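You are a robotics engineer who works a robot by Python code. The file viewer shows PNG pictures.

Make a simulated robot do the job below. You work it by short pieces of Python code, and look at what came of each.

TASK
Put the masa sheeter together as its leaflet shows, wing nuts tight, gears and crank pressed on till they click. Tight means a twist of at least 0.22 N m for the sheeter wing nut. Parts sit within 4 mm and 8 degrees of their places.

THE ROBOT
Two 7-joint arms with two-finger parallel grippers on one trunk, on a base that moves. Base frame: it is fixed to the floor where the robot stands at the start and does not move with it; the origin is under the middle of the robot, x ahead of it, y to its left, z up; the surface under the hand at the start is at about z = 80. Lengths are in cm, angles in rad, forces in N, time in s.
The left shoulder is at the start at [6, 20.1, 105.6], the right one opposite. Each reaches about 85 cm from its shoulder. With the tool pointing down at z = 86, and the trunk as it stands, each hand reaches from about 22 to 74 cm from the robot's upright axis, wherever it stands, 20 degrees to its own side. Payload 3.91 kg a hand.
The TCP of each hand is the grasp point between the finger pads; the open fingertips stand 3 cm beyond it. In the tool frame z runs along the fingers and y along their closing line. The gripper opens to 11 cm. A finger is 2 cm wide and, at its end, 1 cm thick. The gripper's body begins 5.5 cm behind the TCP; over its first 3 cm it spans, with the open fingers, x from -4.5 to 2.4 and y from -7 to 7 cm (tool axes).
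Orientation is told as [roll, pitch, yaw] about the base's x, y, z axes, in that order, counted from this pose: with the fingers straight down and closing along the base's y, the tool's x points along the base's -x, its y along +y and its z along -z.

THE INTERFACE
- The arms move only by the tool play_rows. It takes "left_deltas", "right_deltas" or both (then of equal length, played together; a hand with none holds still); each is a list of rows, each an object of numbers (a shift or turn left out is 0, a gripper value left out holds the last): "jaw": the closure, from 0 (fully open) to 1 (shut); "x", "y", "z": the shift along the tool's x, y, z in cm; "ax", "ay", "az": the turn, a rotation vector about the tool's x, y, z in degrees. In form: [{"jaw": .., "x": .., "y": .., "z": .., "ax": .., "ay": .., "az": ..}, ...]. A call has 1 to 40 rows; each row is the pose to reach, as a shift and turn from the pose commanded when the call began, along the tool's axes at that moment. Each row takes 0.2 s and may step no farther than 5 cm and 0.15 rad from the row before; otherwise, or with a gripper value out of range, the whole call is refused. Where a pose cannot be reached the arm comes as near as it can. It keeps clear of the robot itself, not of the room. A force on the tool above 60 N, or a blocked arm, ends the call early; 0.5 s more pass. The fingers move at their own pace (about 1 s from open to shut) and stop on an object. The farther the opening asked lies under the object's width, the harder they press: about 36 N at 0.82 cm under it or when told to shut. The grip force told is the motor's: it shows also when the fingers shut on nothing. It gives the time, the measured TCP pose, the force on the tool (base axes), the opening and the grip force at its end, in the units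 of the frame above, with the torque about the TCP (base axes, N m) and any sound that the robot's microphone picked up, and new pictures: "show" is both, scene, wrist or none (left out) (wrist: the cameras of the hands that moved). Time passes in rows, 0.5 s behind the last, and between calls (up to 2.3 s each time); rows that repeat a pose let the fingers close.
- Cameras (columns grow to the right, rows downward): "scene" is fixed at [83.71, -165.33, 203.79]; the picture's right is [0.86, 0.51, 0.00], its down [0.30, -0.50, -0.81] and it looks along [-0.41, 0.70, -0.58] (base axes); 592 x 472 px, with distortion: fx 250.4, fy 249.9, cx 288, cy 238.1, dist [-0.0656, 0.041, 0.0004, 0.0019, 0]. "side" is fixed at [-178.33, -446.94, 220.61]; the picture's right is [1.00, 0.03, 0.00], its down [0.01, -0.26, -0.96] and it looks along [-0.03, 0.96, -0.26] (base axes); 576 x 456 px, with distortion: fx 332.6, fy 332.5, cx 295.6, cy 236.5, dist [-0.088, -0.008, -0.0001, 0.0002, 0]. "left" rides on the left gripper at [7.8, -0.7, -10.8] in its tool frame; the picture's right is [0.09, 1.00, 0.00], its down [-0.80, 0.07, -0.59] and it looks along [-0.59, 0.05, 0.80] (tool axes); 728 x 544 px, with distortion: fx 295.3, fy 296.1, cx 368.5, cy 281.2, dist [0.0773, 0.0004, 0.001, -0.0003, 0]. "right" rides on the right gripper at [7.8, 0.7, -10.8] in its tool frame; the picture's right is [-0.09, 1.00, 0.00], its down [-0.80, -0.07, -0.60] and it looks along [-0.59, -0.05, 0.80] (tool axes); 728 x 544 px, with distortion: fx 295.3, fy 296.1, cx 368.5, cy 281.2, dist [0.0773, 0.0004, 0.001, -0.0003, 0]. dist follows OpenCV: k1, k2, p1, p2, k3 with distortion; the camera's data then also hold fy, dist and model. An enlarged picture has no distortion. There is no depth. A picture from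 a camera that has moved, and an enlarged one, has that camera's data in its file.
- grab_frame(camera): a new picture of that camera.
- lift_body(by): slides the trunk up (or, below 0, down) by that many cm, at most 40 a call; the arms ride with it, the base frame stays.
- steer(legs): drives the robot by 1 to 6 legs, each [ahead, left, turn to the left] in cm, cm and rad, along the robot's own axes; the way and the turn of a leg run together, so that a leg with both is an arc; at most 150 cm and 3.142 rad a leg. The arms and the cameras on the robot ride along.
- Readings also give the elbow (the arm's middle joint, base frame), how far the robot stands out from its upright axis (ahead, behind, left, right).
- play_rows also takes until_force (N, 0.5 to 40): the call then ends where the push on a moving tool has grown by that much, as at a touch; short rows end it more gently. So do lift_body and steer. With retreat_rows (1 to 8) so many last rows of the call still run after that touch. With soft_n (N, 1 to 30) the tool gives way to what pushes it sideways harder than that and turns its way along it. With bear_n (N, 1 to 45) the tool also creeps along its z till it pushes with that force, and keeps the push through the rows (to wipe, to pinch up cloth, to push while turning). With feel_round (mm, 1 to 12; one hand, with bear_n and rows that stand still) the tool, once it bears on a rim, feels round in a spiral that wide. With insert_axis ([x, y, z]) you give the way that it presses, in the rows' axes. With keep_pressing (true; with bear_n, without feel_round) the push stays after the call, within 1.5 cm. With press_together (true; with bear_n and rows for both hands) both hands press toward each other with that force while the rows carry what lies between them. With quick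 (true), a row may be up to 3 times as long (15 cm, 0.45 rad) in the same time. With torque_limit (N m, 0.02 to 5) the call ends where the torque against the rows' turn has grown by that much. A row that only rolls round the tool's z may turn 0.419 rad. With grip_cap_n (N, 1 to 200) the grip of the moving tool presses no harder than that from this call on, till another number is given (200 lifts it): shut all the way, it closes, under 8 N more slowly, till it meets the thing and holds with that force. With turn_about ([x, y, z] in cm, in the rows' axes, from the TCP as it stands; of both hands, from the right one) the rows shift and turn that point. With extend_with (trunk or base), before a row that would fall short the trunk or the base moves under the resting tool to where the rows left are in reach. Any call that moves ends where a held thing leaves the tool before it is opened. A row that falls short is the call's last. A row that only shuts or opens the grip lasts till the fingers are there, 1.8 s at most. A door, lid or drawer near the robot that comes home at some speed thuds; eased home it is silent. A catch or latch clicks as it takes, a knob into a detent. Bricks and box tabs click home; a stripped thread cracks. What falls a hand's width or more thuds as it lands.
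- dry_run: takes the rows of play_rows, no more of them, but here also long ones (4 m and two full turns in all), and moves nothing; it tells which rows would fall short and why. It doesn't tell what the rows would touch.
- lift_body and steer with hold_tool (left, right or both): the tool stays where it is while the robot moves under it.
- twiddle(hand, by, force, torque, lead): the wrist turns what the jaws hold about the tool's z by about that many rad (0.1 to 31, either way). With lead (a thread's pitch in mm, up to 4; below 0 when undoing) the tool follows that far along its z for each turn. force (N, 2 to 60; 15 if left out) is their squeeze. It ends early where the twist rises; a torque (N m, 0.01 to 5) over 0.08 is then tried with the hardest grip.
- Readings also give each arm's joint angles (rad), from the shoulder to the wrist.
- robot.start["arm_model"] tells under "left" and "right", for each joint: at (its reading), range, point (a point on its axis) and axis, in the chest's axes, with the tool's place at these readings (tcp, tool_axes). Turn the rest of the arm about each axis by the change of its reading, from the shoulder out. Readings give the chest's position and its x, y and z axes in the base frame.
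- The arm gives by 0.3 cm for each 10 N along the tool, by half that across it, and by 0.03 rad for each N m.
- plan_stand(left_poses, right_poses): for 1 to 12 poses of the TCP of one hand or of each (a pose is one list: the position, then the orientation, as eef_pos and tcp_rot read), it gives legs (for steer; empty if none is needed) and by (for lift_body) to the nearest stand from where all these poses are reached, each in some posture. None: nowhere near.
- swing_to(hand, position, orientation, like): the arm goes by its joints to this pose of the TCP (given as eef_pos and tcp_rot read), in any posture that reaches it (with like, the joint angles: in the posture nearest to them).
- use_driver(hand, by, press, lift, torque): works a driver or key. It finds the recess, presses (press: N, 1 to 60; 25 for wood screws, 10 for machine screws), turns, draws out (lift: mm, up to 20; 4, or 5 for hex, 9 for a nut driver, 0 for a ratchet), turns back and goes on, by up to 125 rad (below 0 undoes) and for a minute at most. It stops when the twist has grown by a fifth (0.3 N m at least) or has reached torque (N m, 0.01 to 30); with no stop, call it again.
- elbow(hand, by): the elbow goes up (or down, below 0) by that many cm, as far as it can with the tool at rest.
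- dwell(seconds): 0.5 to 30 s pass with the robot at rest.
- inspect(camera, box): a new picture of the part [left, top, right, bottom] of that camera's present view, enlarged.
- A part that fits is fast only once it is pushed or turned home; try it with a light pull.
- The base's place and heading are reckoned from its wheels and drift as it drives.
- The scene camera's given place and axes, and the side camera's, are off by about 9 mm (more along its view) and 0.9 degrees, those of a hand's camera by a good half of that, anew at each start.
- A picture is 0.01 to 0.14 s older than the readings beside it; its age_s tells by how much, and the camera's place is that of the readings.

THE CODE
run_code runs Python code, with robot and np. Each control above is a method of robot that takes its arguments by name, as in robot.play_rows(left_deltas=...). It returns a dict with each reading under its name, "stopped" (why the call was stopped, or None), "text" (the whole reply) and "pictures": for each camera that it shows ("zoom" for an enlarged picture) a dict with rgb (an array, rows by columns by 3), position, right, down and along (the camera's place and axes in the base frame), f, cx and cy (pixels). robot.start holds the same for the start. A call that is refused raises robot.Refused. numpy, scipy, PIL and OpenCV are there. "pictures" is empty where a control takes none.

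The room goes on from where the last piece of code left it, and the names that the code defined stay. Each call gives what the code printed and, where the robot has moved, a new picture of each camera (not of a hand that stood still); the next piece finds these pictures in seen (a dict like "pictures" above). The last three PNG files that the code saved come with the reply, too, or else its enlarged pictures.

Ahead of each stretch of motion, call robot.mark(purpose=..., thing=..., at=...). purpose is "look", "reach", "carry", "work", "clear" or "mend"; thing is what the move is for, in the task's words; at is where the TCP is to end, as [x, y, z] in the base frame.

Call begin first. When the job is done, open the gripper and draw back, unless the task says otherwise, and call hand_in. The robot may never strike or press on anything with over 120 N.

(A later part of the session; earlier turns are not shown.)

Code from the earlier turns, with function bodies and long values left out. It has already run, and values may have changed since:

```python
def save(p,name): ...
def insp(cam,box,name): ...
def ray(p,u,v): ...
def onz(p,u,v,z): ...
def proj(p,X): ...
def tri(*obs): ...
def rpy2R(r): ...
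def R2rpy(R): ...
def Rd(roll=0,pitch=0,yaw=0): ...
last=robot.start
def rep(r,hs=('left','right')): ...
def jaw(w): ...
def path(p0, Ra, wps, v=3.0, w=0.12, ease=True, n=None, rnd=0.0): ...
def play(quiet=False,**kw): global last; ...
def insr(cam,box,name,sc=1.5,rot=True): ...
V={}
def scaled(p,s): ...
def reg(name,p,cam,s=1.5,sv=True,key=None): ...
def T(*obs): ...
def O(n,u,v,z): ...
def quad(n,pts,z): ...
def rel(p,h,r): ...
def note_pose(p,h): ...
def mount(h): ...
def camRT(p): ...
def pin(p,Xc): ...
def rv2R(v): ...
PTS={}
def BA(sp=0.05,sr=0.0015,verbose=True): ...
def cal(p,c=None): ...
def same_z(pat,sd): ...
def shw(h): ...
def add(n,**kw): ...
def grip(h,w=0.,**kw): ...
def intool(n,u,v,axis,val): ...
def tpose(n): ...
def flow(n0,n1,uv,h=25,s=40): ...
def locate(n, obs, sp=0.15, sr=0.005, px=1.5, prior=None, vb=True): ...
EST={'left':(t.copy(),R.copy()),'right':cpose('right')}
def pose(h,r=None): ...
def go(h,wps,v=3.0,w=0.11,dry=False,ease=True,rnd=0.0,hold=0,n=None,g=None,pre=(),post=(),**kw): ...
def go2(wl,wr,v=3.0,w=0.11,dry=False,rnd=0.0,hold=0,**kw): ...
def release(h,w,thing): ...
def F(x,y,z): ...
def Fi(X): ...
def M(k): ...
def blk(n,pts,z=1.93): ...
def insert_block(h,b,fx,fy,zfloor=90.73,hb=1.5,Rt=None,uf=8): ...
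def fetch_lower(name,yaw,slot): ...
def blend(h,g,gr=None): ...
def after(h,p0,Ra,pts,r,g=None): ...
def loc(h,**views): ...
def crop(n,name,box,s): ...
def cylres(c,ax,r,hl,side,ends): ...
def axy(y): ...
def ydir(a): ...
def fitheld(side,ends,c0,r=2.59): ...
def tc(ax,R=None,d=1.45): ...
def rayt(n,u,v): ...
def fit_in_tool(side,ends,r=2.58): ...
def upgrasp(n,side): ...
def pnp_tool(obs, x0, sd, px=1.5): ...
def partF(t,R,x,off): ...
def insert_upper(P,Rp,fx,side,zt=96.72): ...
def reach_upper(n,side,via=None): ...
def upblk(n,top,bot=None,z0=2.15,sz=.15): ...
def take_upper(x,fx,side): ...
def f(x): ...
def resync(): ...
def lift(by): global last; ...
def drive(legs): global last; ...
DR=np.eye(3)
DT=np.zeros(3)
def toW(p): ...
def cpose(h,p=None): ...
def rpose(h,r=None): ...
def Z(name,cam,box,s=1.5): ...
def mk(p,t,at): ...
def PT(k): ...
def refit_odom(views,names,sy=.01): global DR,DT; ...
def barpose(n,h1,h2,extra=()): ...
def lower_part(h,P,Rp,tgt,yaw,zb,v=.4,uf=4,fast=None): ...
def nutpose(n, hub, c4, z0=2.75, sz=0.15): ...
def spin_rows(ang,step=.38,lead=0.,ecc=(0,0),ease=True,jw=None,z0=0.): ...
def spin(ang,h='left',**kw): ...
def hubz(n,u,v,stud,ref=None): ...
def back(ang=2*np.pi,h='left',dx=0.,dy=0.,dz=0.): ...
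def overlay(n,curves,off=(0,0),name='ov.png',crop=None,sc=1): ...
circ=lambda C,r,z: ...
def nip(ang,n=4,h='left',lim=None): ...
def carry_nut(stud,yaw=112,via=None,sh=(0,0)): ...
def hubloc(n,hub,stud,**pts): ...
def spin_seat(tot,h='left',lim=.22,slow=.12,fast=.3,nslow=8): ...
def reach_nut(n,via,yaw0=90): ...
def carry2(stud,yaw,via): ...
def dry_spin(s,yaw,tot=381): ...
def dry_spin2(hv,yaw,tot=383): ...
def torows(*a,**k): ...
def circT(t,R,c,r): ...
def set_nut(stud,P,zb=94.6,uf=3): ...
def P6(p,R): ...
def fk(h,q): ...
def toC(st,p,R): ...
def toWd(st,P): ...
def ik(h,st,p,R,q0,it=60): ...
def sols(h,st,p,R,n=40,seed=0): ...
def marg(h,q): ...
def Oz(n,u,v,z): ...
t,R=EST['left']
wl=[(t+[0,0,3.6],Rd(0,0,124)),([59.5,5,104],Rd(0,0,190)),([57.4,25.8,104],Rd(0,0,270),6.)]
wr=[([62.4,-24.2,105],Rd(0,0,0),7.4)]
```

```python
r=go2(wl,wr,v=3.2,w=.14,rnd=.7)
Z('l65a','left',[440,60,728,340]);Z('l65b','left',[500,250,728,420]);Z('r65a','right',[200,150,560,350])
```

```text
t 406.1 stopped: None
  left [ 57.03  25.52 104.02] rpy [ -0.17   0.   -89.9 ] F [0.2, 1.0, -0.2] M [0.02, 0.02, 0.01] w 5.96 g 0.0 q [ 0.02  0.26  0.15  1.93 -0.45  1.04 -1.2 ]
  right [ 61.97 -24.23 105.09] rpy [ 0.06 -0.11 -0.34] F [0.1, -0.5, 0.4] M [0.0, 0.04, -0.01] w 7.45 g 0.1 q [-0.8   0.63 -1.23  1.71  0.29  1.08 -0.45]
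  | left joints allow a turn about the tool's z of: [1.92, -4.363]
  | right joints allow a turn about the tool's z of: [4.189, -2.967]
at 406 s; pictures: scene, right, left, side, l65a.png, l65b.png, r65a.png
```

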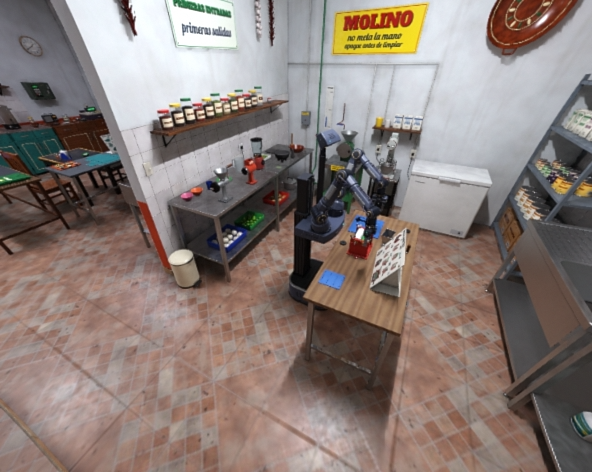

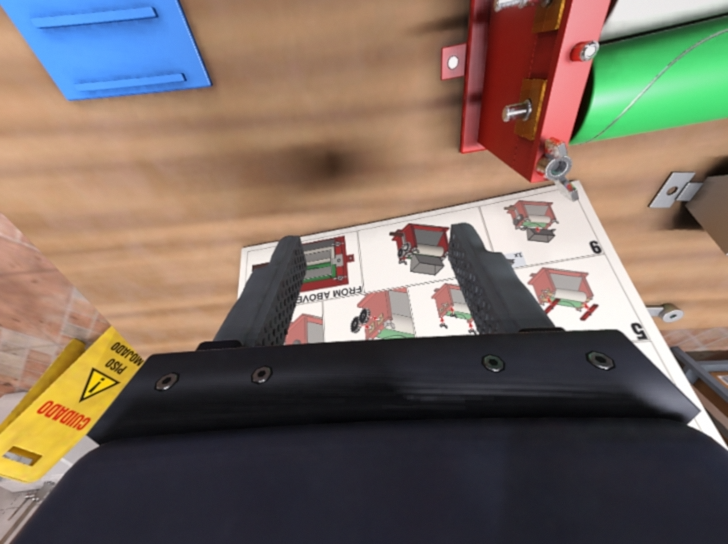

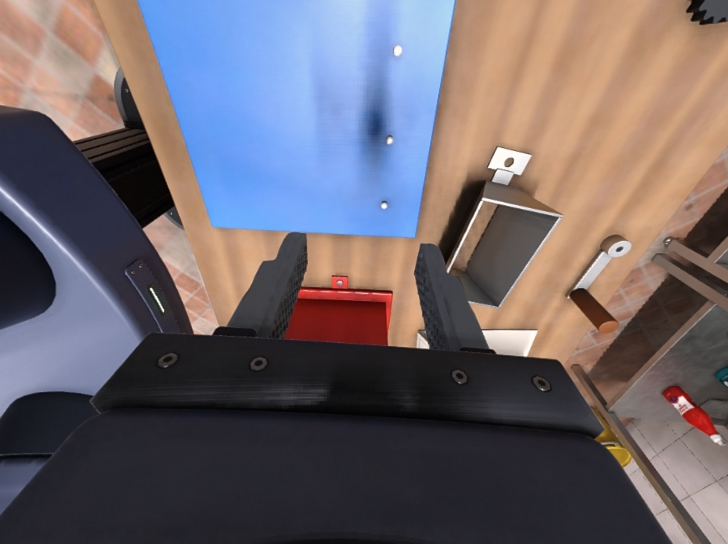

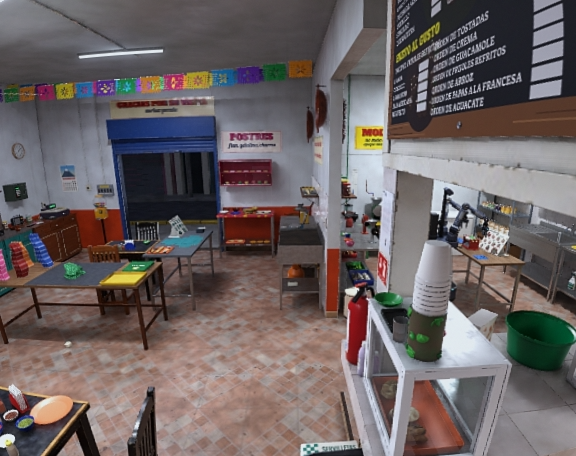

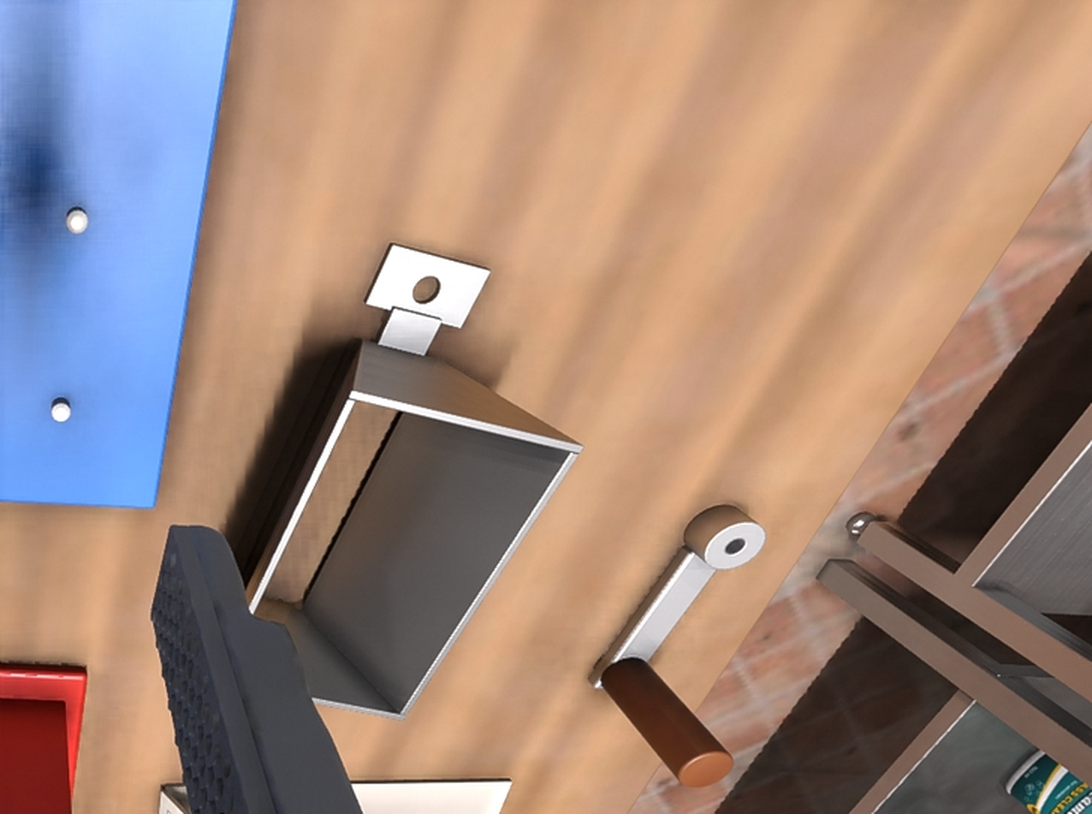

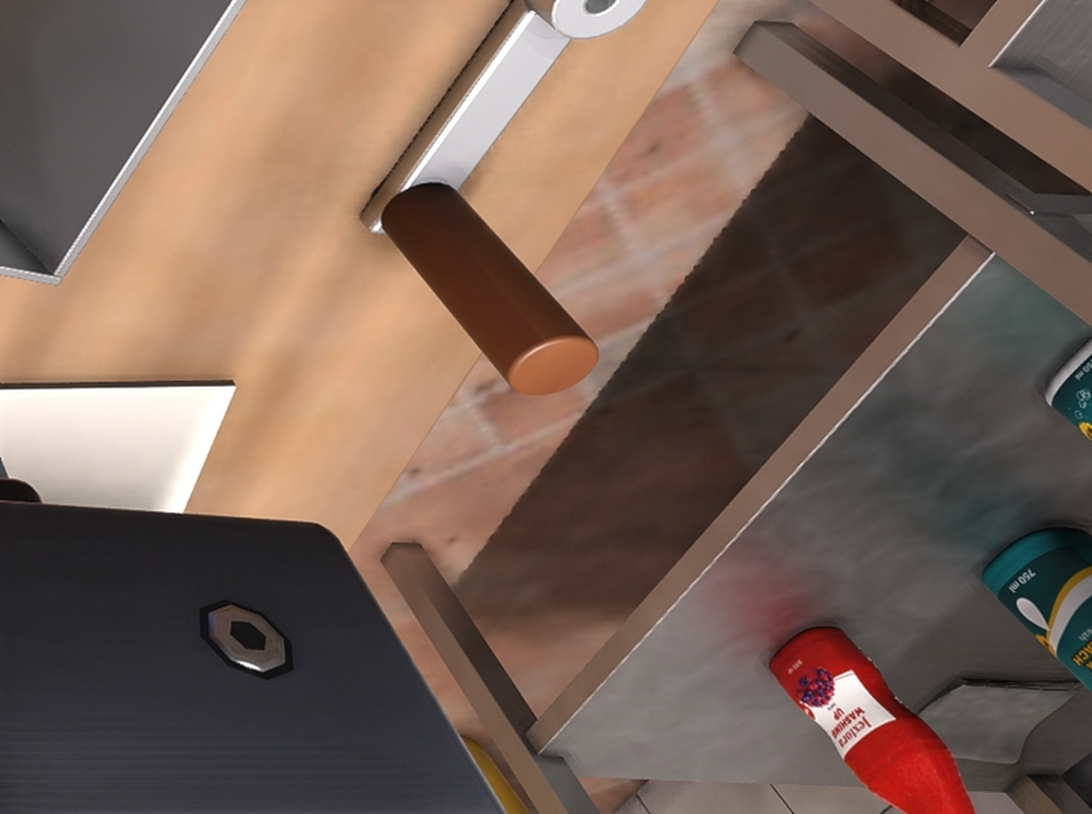

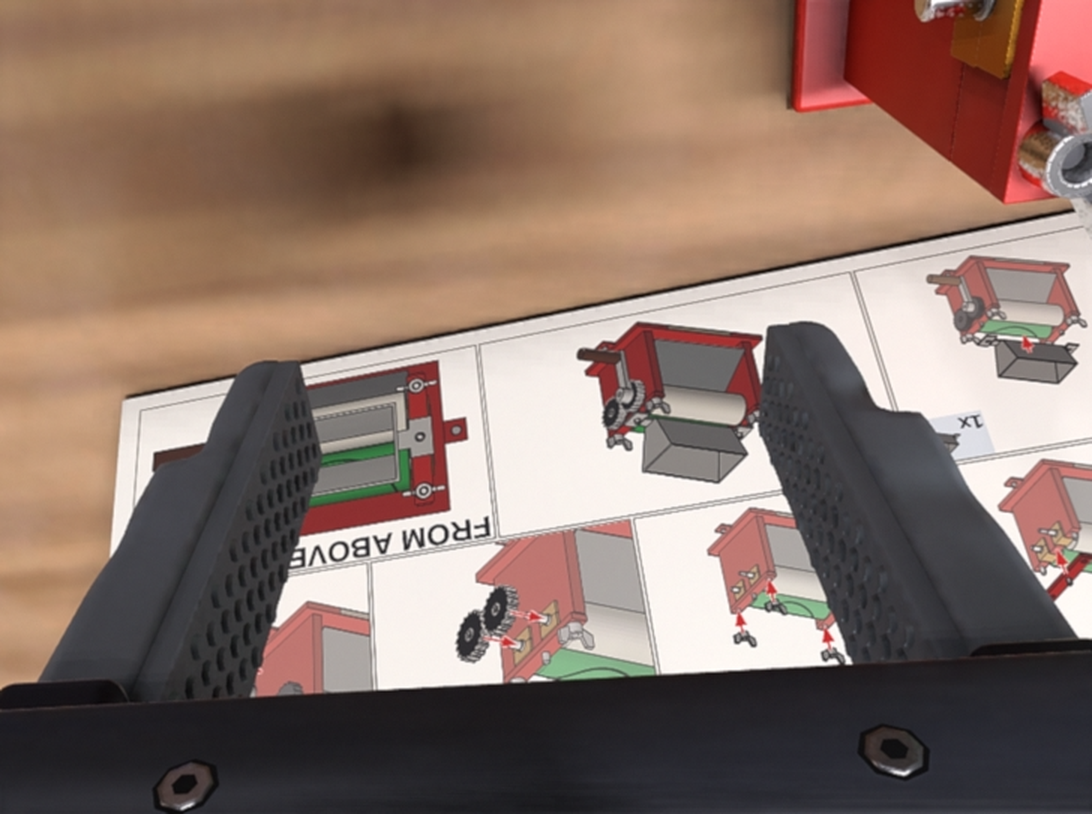

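```python
Z('l65c','left',[290,30,490,310]);Z('r65b','right',[430,0,630,200]);Z('r65c','right',[600,150,728,340])
```

```text
at 406 s; pictures: l65c.png, r65b.png, r65c.png
```

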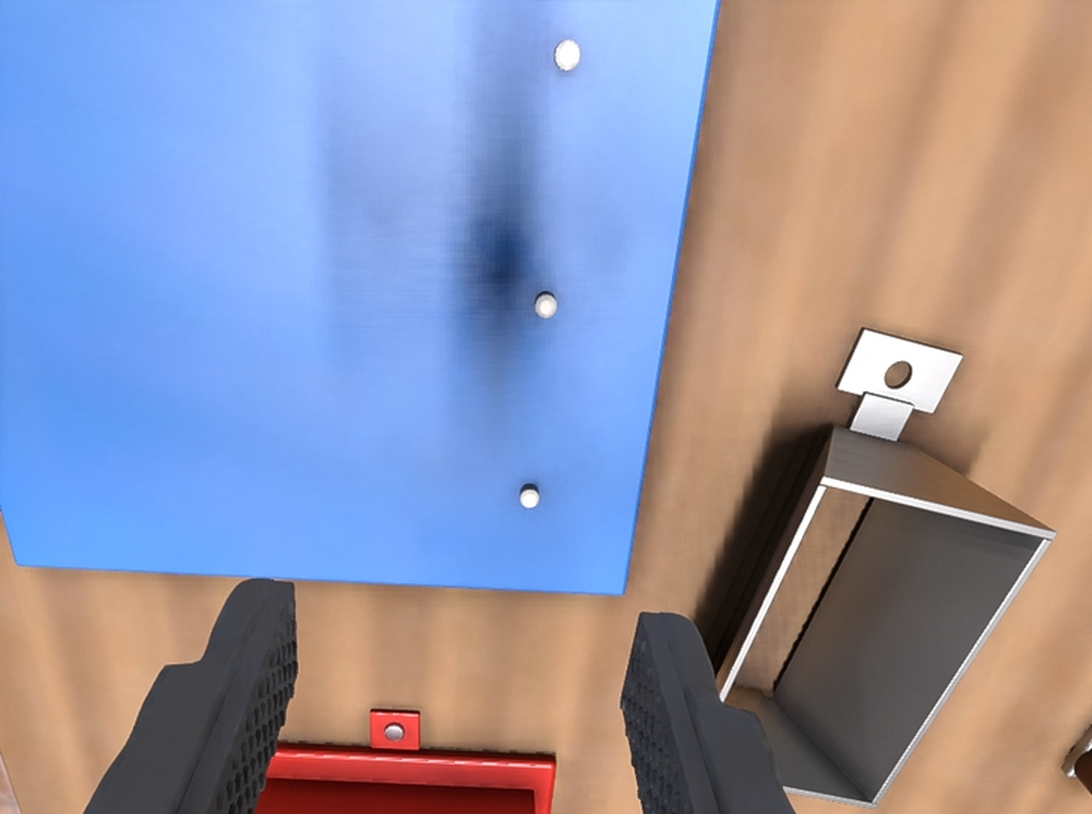

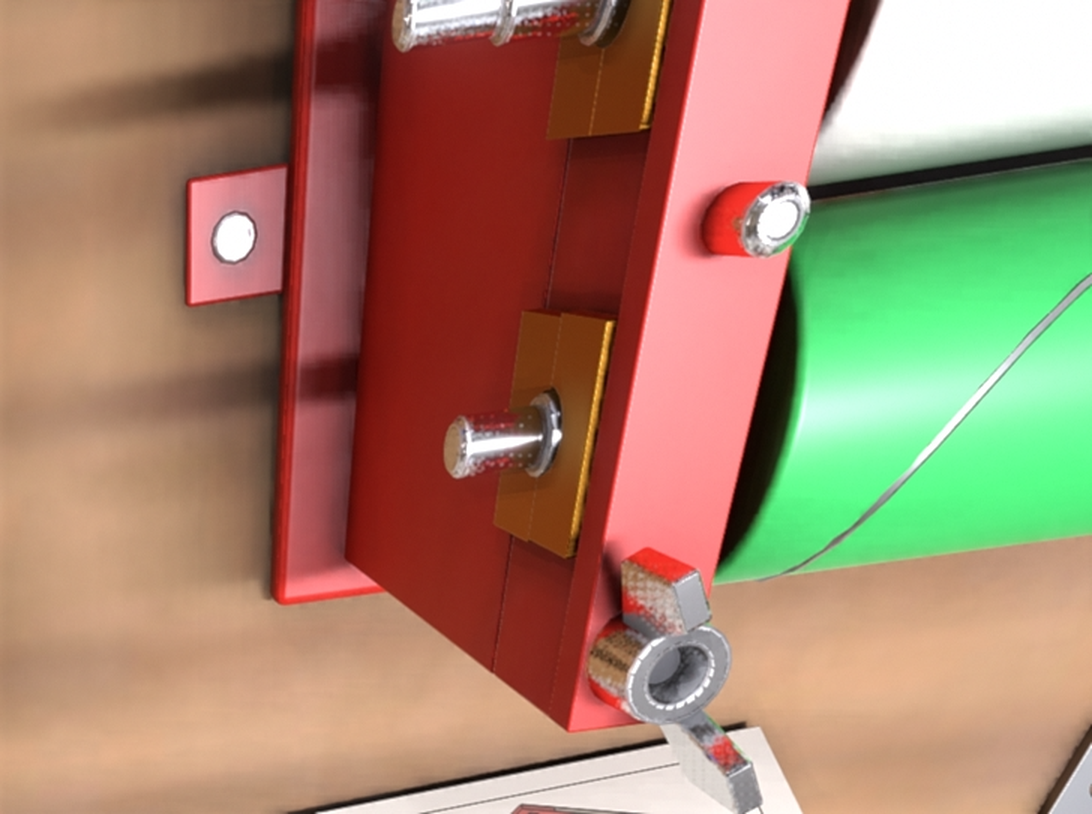

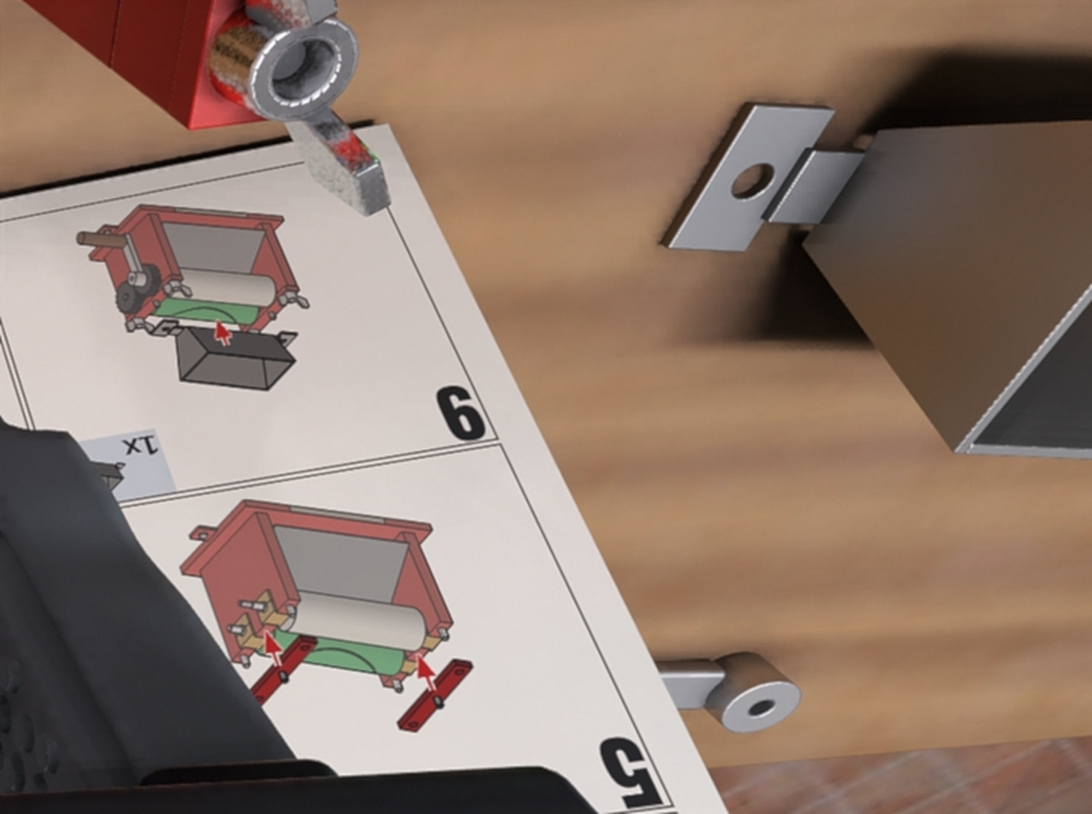

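```python
loc('left',l65c=dict(peg3=(567,55),peg2=(546,306),peg1=(529,498),bolt=(394,732),matFR=(624,594)))
loc('right',r65b=dict(boltR=(234,237),pinR=(779,216),bRBo=(569,731)),r65c=dict(hopH1=(751,181)))
locate('l59s',[('l59s',M('sRB'),88,424),('l59s',PTS['pinR'],522,607),('l59s',PTS['boltR'],755,184),('l59s',PTS['hopH1'],37,796)])
hub=T(('l65a',735,545),('r65c',761,708));print('hub',hub)
PTS['crankH']=hub[0]
print('handle top',O('l65b',554,365,87.3),T(('l65b',554,365),('l30b',308,629),('l31c',158,581)))
g=T(('r65b',454,447),('r61b',161,140),('l55c',541,237),('l59s',434,283));print('green',Fi(g[0]),g[1])
w=T(('r65b',400,18),('r61a',399,233),('l55c',918,455),('l59s',832,346),('l61c',459,570));print('white',Fi(w[0]),w[1])
print('hopH2',O('l65a',426,290,80.34))
for nm,o in dict(rimFR=[('l65a',403,718),('l61b',80,383),('r65c',957,453)],rimNL=[('l65a',350,393),('l61b',107,746)]).items(): print(nm,T(*o))
```

```text
corr [-0.06  0.03  0.03] [-0.    0.12 -0.01] res px [ 0.1 -0.3 -0.4 -0.2  0.8 -0.4  0.8  0.3 -1.5  0.8] 
 tool [ 57.31  25.77 104.15] [ -0.18   0.06 -89.9 ]
 in frame [  3.25  29.72 104.15]
corr [ 0.11  0.07 -0.03] [0.17 0.13 0.02] res px [-0.3  0.8  2.3  1.1 -3.9 -1.6  0.5 -0.6] 
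 tool [ 62.48 -24.05 105.02] [ 0.17  0.08 -0.09]
 in frame [  6.16 -20.29 105.02]
corr [ 0.25 -0.08 -0.04] [0.06 0.04 0.22] res px [-1.   0.2  0.8 -0.9 -0.4  0.9  0.7 -0.2] 
 tool [ 50.23 -12.77  98.57] [  0.1   -0.11 110.31]
hub (array([89.46, 17.64, 81.57]), array([0.02, 0.02]))
handle top [89.07  9.75 87.3 ] (array([88.4 , 10.29, 87.83]), array([0.05, 0.24, 0.21]))
green [  2.78 -10.89  92.15] [0.02 0.01 0.03 0.01]
white [ -2.68 -12.32  92.21] [0.04 0.   0.01 0.01 0.05]
hopH2 [72.88 26.36 80.34]
rimFR (array([75.06, 11.27, 87.34]), array([0.02, 0.04, 0.05]))
rimNL (array([68.48, 24.61, 87.31]), array([0.02, 0.02]))
at 406 s; pictures: none, as the robot has not moved
```

```python
PTS.update(tipG=g[0],tipW=w[0],hopH2=O('l65a',426,290,80.34),rimFR=np.array([75.06,11.27,87.34]),rimNL=np.array([68.48,24.61,87.31]))
print('gear2',O('l64g',279,431,81.15))
mk('reach','gear',[84.2,40.3,83.1])
r=drive([[3.9,17.2,.663]]);print(EST['right'][0],np.degrees(R2rpy(EST['right'][1])))
Z('r66a','right',[230,150,510,360]);Z('r66b','right',[0,40,320,360]);Z('r66c','right',[300,0,660,200])
```

```text
gear2 [84.28 40.43 81.15]
t 408.4 stopped: None
  left [ 33.36  62.73 104.14] rpy [ -0.06   0.11 -51.85] F [0.6, 0.6, -0.4] M [0.04, 0.01, -0.03] w 5.96 g 0.0 q [ 0.02  0.26  0.15  1.93 -0.45  1.04 -1.2 ]
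  right [ 67.99  26.51 105.08] rpy [ 0.   -0.11 37.64] F [-0.8, -0.4, -0.3] M [0.0, -0.02, -0.02] w 7.45 g 0.0 q [-0.8   0.63 -1.23  1.71  0.29  1.08 -0.45]
[15.21, 20.65, 0.661] [15.4, 20.94, 109.66] [50.2, 28.7, 38.4, 33.6]
[ 68.37  26.74 105.04] [ 0.03 -0.09 37.79]
at 408 s; pictures: scene, right, left, side, r66a.png, r66b.png, r66c.png
```

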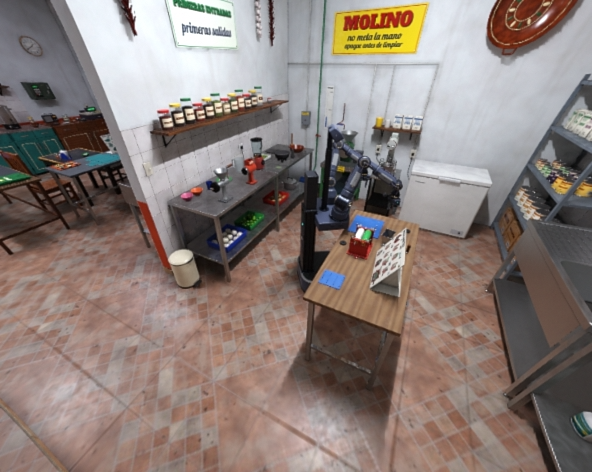

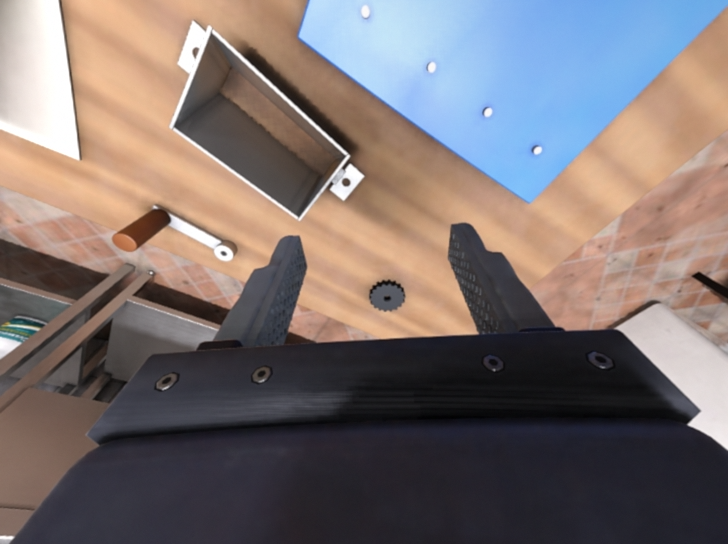

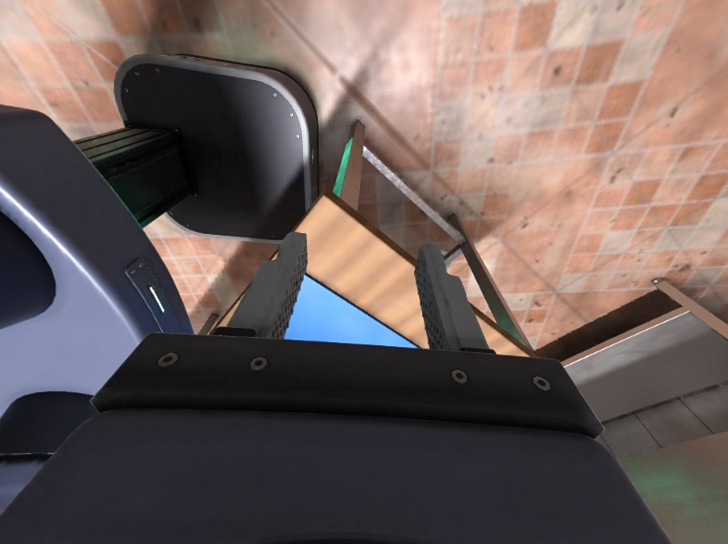

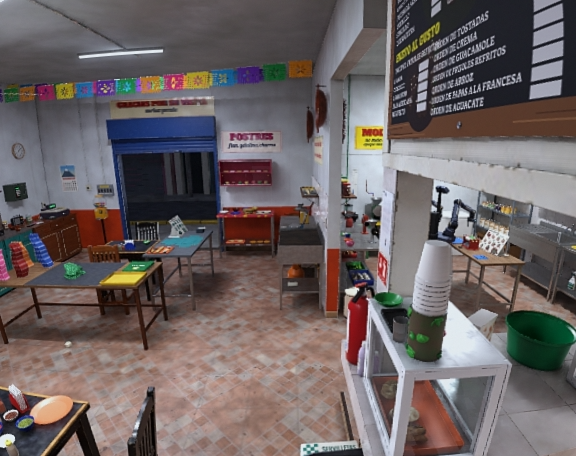

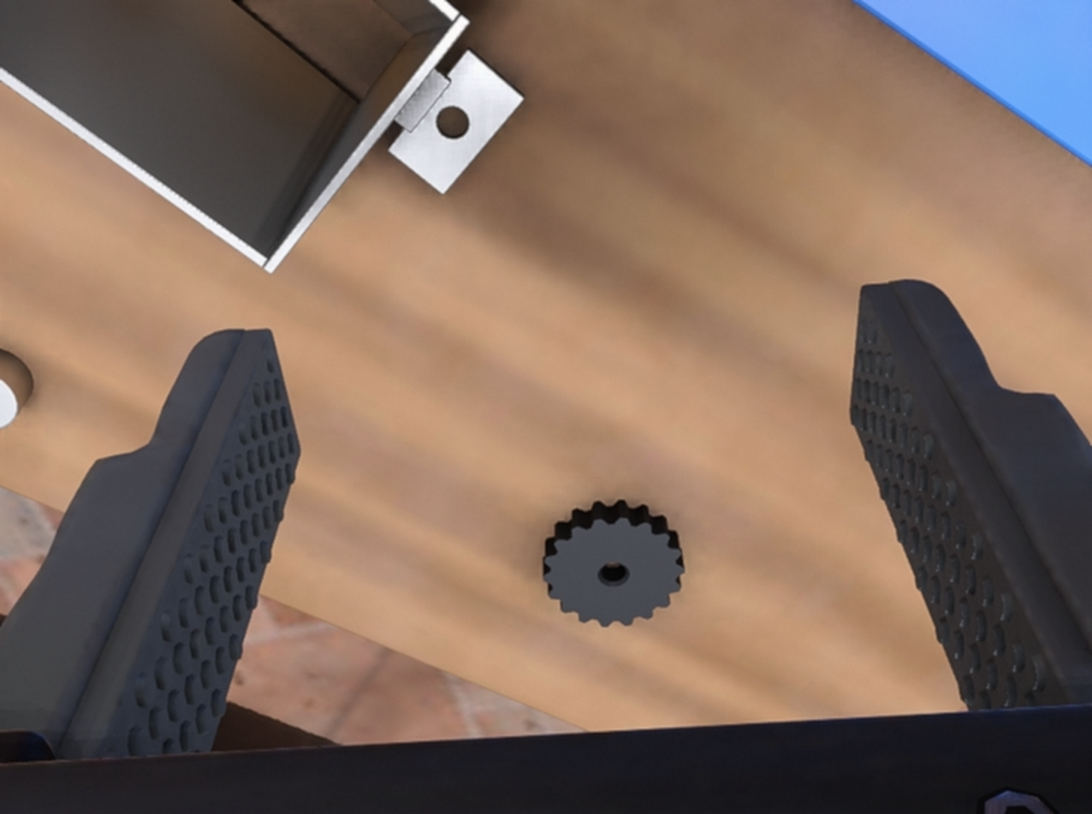

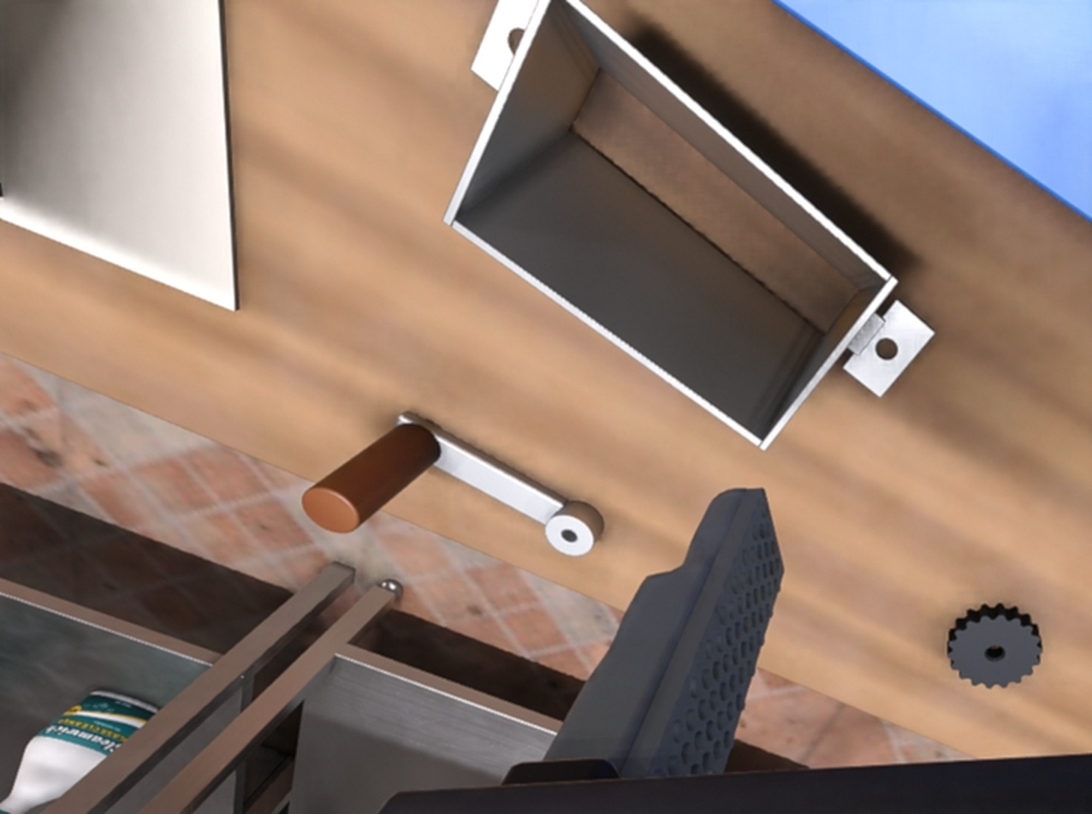

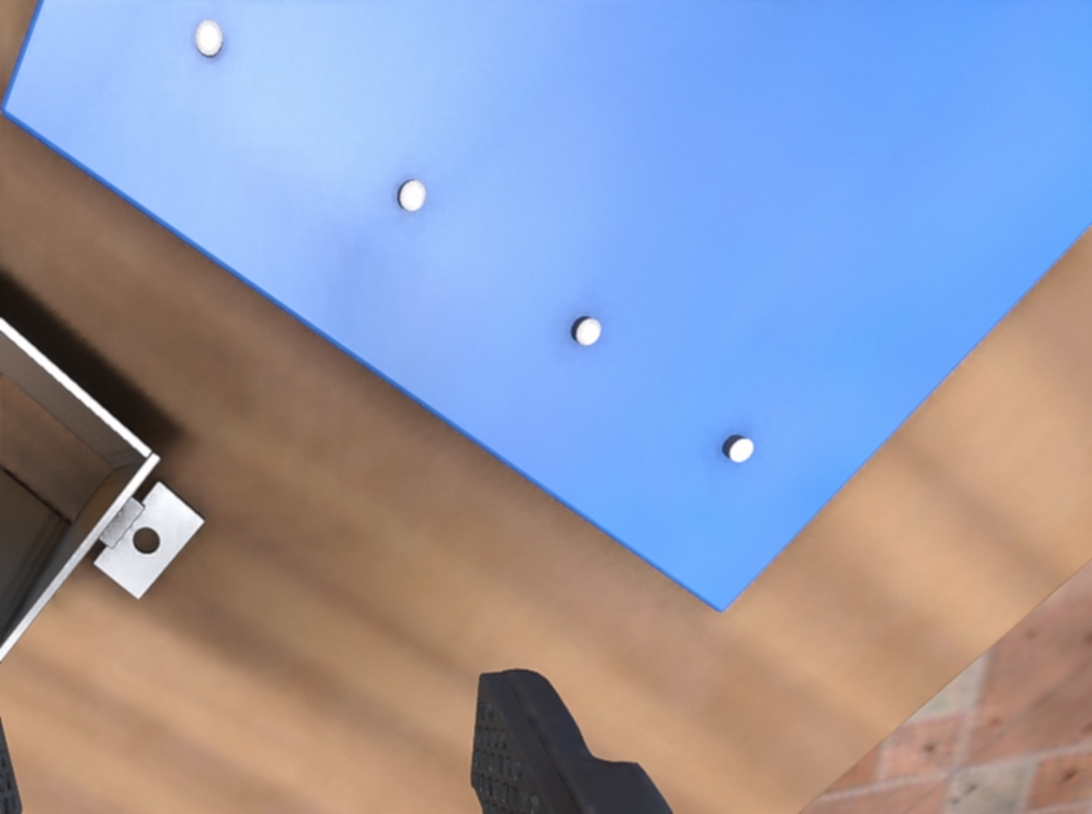

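```python
Z('r66g','right',[357,272,417,320])
vr=dict(r66a=dict(hopH2=(452,122),rimNL=(470,22)),r66b=dict(crankH=(569,536),rimFR=(444,222)),r66c=dict(peg1=(208,38),peg2=(412,196),peg3=(588,331),peg4=(741,450)))
refit_odom(vr,['r66a','r66b','r66c','r66g'])
loc('right',**vr)
print(O('r66a',613,574,81.15),T(('r66a',613,574),('l64g',279,431)))
print('handle',T(('r66b',331,509),('l65b',554,365)))
```

```text
drift [-0.29 -0.03] 0.06503284069714896 res [-0.1  0.4 -4.1 -1.4  0.2  0.6  0.3  0.6  1.4  0.1  1.2  0.1  0.1  1.7  0.3 -1.3]
right [ 0.   -0.    0.03] [0.16 0.   0.01]
corr [ 0.   -0.04  0.03] [0.23 0.   0.01] res px [-0.1  0.3 -3.8 -1.4  0.1  0.6  0.4  0.7  1.5  0.   1.2  0.1 -0.   1.6  0.  -1.4] 
 tool [ 68.06  26.76 105.05] [ 0.23 -0.21 37.93]
 in frame [ 14.03  30.21 105.05]
[84.2  40.35 81.15] (array([84.22, 40.34, 81.17]), array([0.03, 0.03]))
handle (array([88.79,  9.9 , 87.45]), array([0.08, 0.08]))
at 408 s; pictures: r66g.png
```

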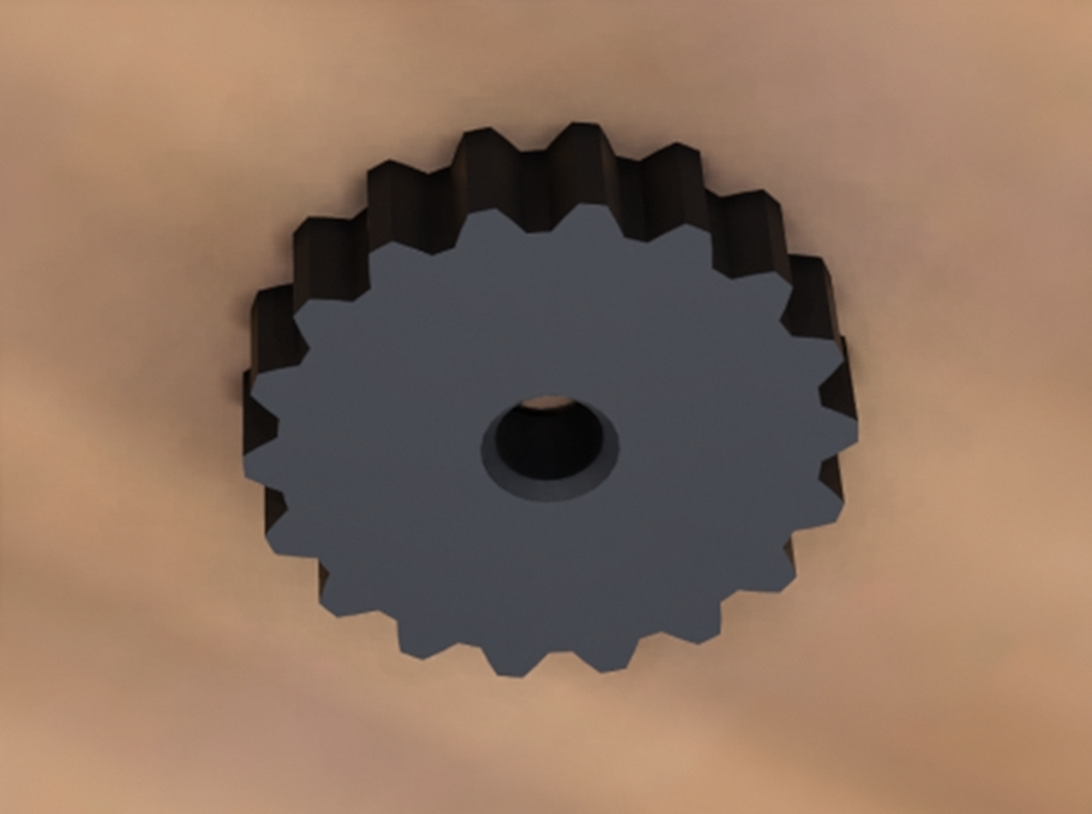

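```python
tips=[(257,388),(301,310),(382,248),(484,211),(594,205),(699,229),(784,280),(840,352),(858,430),(840,511),(788,584),(709,639),(614,670),(511,675),(413,654),(329,608),(271,545),(245,467)]
def gearfit(n,tips,z=81.15):
    P=np.array([O(n,u,v,z) for u,v in tips])[:,:2]
    A=np.c_[2*P,np.ones(len(P))];s=np.linalg.lstsq(A,(P**2).sum(1),rcond=None)[0];c=s[:2];r=np.linalg.norm(P-c,axis=1);a=np.degrees(np.arctan2(*(P-c).T[::-1]))
    ph=np.degrees(np.angle(np.exp(1j*np.radians(a*18)).mean()))/18%20
    print('centre',c,'r',r.mean().round(3),r.std().round(3),'tooth phase',ph.round(1),np.round((a-ph+10)%20-10,1));return c,ph
c2,ph2=gearfit('r66g',tips)
print('chamfer d',np.linalg.norm(O('r66g',481,452,81.15)-O('r66g',620,444,81.15)),'bore',np.linalg.norm(O('r66g',496,443,81.0)-O('r66g',603,436,81.0)),'root',np.linalg.norm(O('r66g',538,232,81.15)[:2]-c2))
b=O('r66g',586,123,80);print('thickness check',[np.linalg.norm(O('r66g',594,205,z)[:2]-b[:2]).round(3) for z in (81.0,81.1,81.15,81.2,81.3)])
# closing line (yaw+90) through a gap: yaw+90 = ph+10 mod 20 -> yaw = ph mod 20
yaw=ph2+20*round((35-ph2)/20);print('yaw',yaw)
Rg=Rd(0,0,yaw);g=np.array([*c2,84.5])
d=go('right',[([81.5,38,95],Rg,7.2),([g[0],g[1],88],Rg),(g-[0,0,1.4],Rg)],v=3.2,rnd=.8,dry=True)
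```

```text
centre [84.21 40.4 ] r 2.729 0.008 tooth phase 7.6 [ 0.7  0.5  0.1 -0.   0.1  0.  -0.1 -0.6  0.1  0.  -0.3 -0.4  0.   0.   0.  -0.4  0.   0. ]
chamfer d 1.2370318893440748 bore 0.9555507727989179 root 2.4368221785897353
thickness check [np.float64(0.145), np.float64(0.069), np.float64(0.03), np.float64(0.008), np.float64(0.084)]
yaw 27.63028106263384
13 every row is in reach
at 408 s; pictures: scene, side
```

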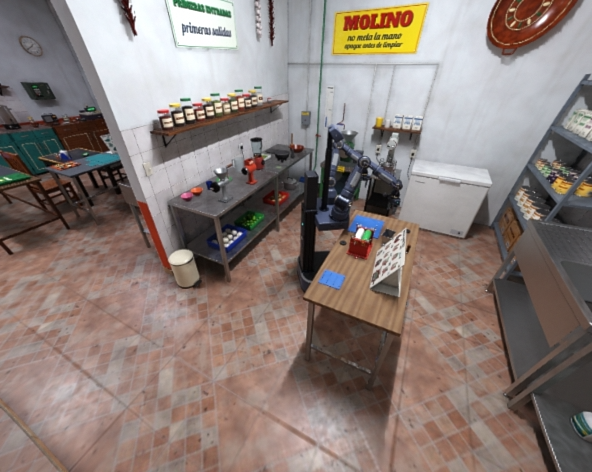

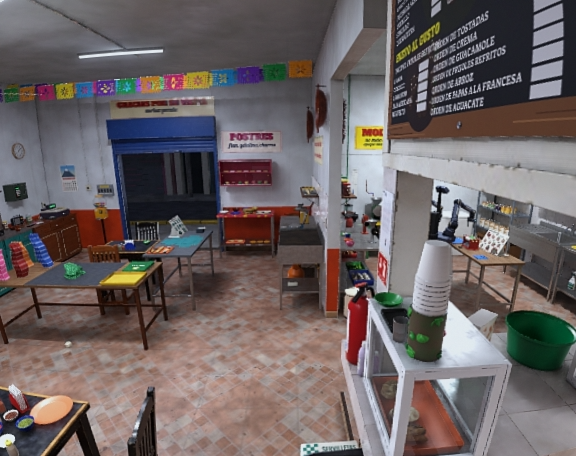

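```python
mk('reach','gear',[c2[0],c2[1],83.1])
r=go('right',[([81.5,38,95],Rg,7.0),([g[0],g[1],88],Rg),([g[0],g[1],83.7],Rg)],v=3.2,rnd=.8)
Z('r67a','right',[270,190,470,340])
```

```text
t 411.7 stopped: None
  right [84.04 40.04 83.73] rpy [ 0.23  0.11 27.5 ] F [0.3, 0.4, 0.6] M [0.02, 0.0, 0.01] w 6.96 g 0.0 q [-0.14  1.4  -0.92  0.74  0.62  1.16 -0.16]
  | right joints allow a turn about the tool's z of: [3.316, -3.142]
  est [84.21 40.37 83.68] [ 0.1   0.08 27.68]
at 412 s; pictures: scene, right, side, r67a.png
```

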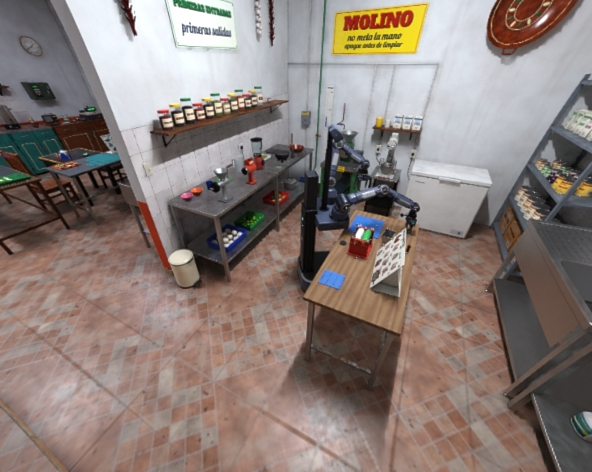

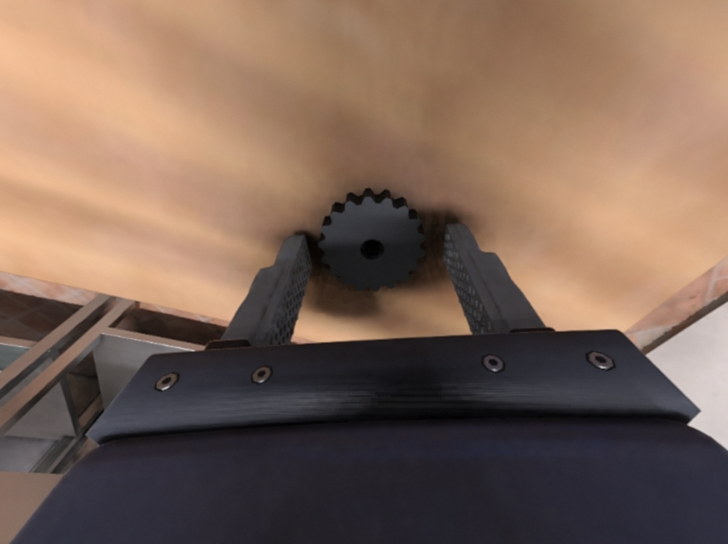

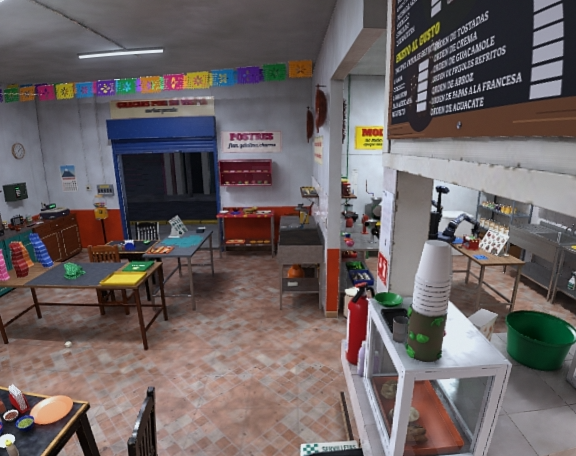

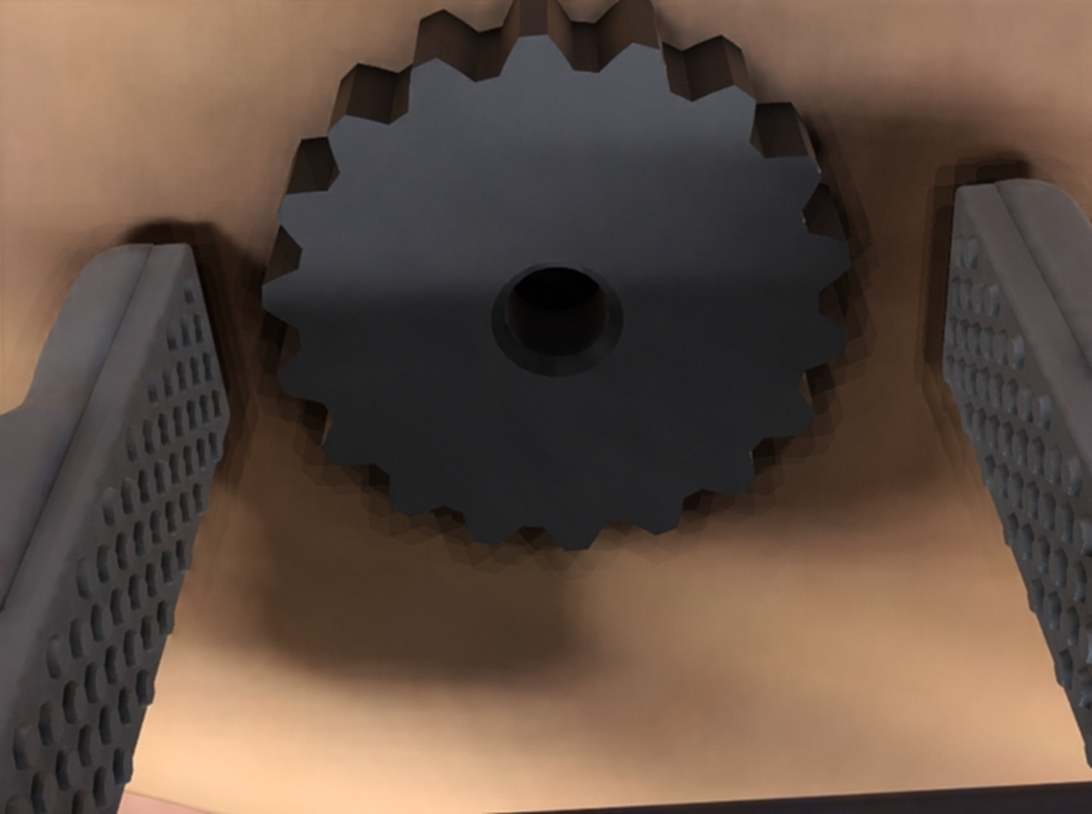

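```python
def gearpose(n,tips,cen=None,z0=2.5,sz=.3,stilt=.004,r=2.73):
    obs=[(n,(r*np.cos(np.radians(20*k)),r*np.sin(np.radians(20*k)),0),*uv) for k,uv in tips.items()]
    if cen: obs.append((n,(0,0,0),*cen))
    return pnp_tool(obs,[0,0,z0,0,0,0],[1,1,sz,stilt,stilt,.2],px=2)
tp=dict(enumerate([(532,36),(648,46),(745,92),(813,166),(848,255),(846,346),(812,425),(745,488),(667,531),(578,549),(490,544),(405,512),(331,455),(281,381),(263,296),(282,206),(335,123),(424,62)]))
x=gearpose('r67a',tp,(557,319))
```

```text
part in tool [ 0.11 -0.17  2.59] [-0.14 -0.1  -0.13] res [ 0.8 -0.1 -2.3  0.2 -0.3  0.4  2.2 -0.1  1.4 -1.1  0.3 -2.4 -1.8 -0.6  3.   0.4  0.8 -0.1 -0.1  0.2 -3.7 -1.7 -3.9 -1.3 -0.7  1.1  1.1  1.4  0.9 -0.1 -0.4
 -0.3  1.5  1.   0.1  1.7  0.8  1. ]
at 412 s; pictures: none, as the robot has not moved
```

```python
def stand():
    x,y,a=last['robot x, y, heading'];c=last['chest position'];p=DR@np.array([c[0],c[1],0])+DT;return (p[0],p[1],np.degrees(a+np.arctan2(DR[1,0],DR[0,0])),c[2])
def leg_to(x,y,yaw):
    s0=stand();d=rv2R([0,0,-np.radians(s0[2])])[:2,:2]@[x-s0[0],y-s0[1]];a=np.radians(yaw-s0[2])
    if abs(a)<1e-3: return [float(d[0]),float(d[1]),float(a)]
    s,c=np.sin(a)/a,(1-np.cos(a))/a;v=np.linalg.solve([[s,-c],[c,s]],d);return [float(v[0]),float(v[1]),float(a)]
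def relp(x,y,z): s0=stand();return toWd((s0[0],s0[1],s0[2],0),[x,y,z])
t,R=EST['right'];sh=np.array([.11,-.17,.68])
rows=[dict(x=sh[0]*.7,y=sh[1]*.7,z=sh[2]*.55,jaw=jaw(6.5)),dict(x=sh[0],y=sh[1],z=sh[2],jaw=jaw(6.2)),dict(x=sh[0],y=sh[1],z=sh[2],jaw=jaw(4.3))]
r=play(right_deltas=[{k:float(v) for k,v in q.items()} for q in rows],grip_cap_n=200);EST['right']=(t+R@sh,R)
Z('r68a','right',[270,190,470,340]);print(stand(),leg_to(6,-2,0))
```

```text
t 413.4 stopped: None
  right [84.08 39.84 82.98] rpy [ 0.23  0.23 27.5 ] F [0.1, 0.6, 0.5] M [-0.01, 0.02, -0.01] w 4.93 g 28.7 q [-0.13  1.41 -0.92  0.74  0.62  1.15 -0.16]
  | right joints allow a turn about the tool's z of: [3.316, -3.142]
(np.float64(15.569115716428549), np.float64(21.19546874340462), np.float64(38.01429872369831), 109.74) [-16.910290139734244, -19.163842484504457, -0.6634746755652137]
at 413 s; pictures: scene, right, side, r68a.png
```

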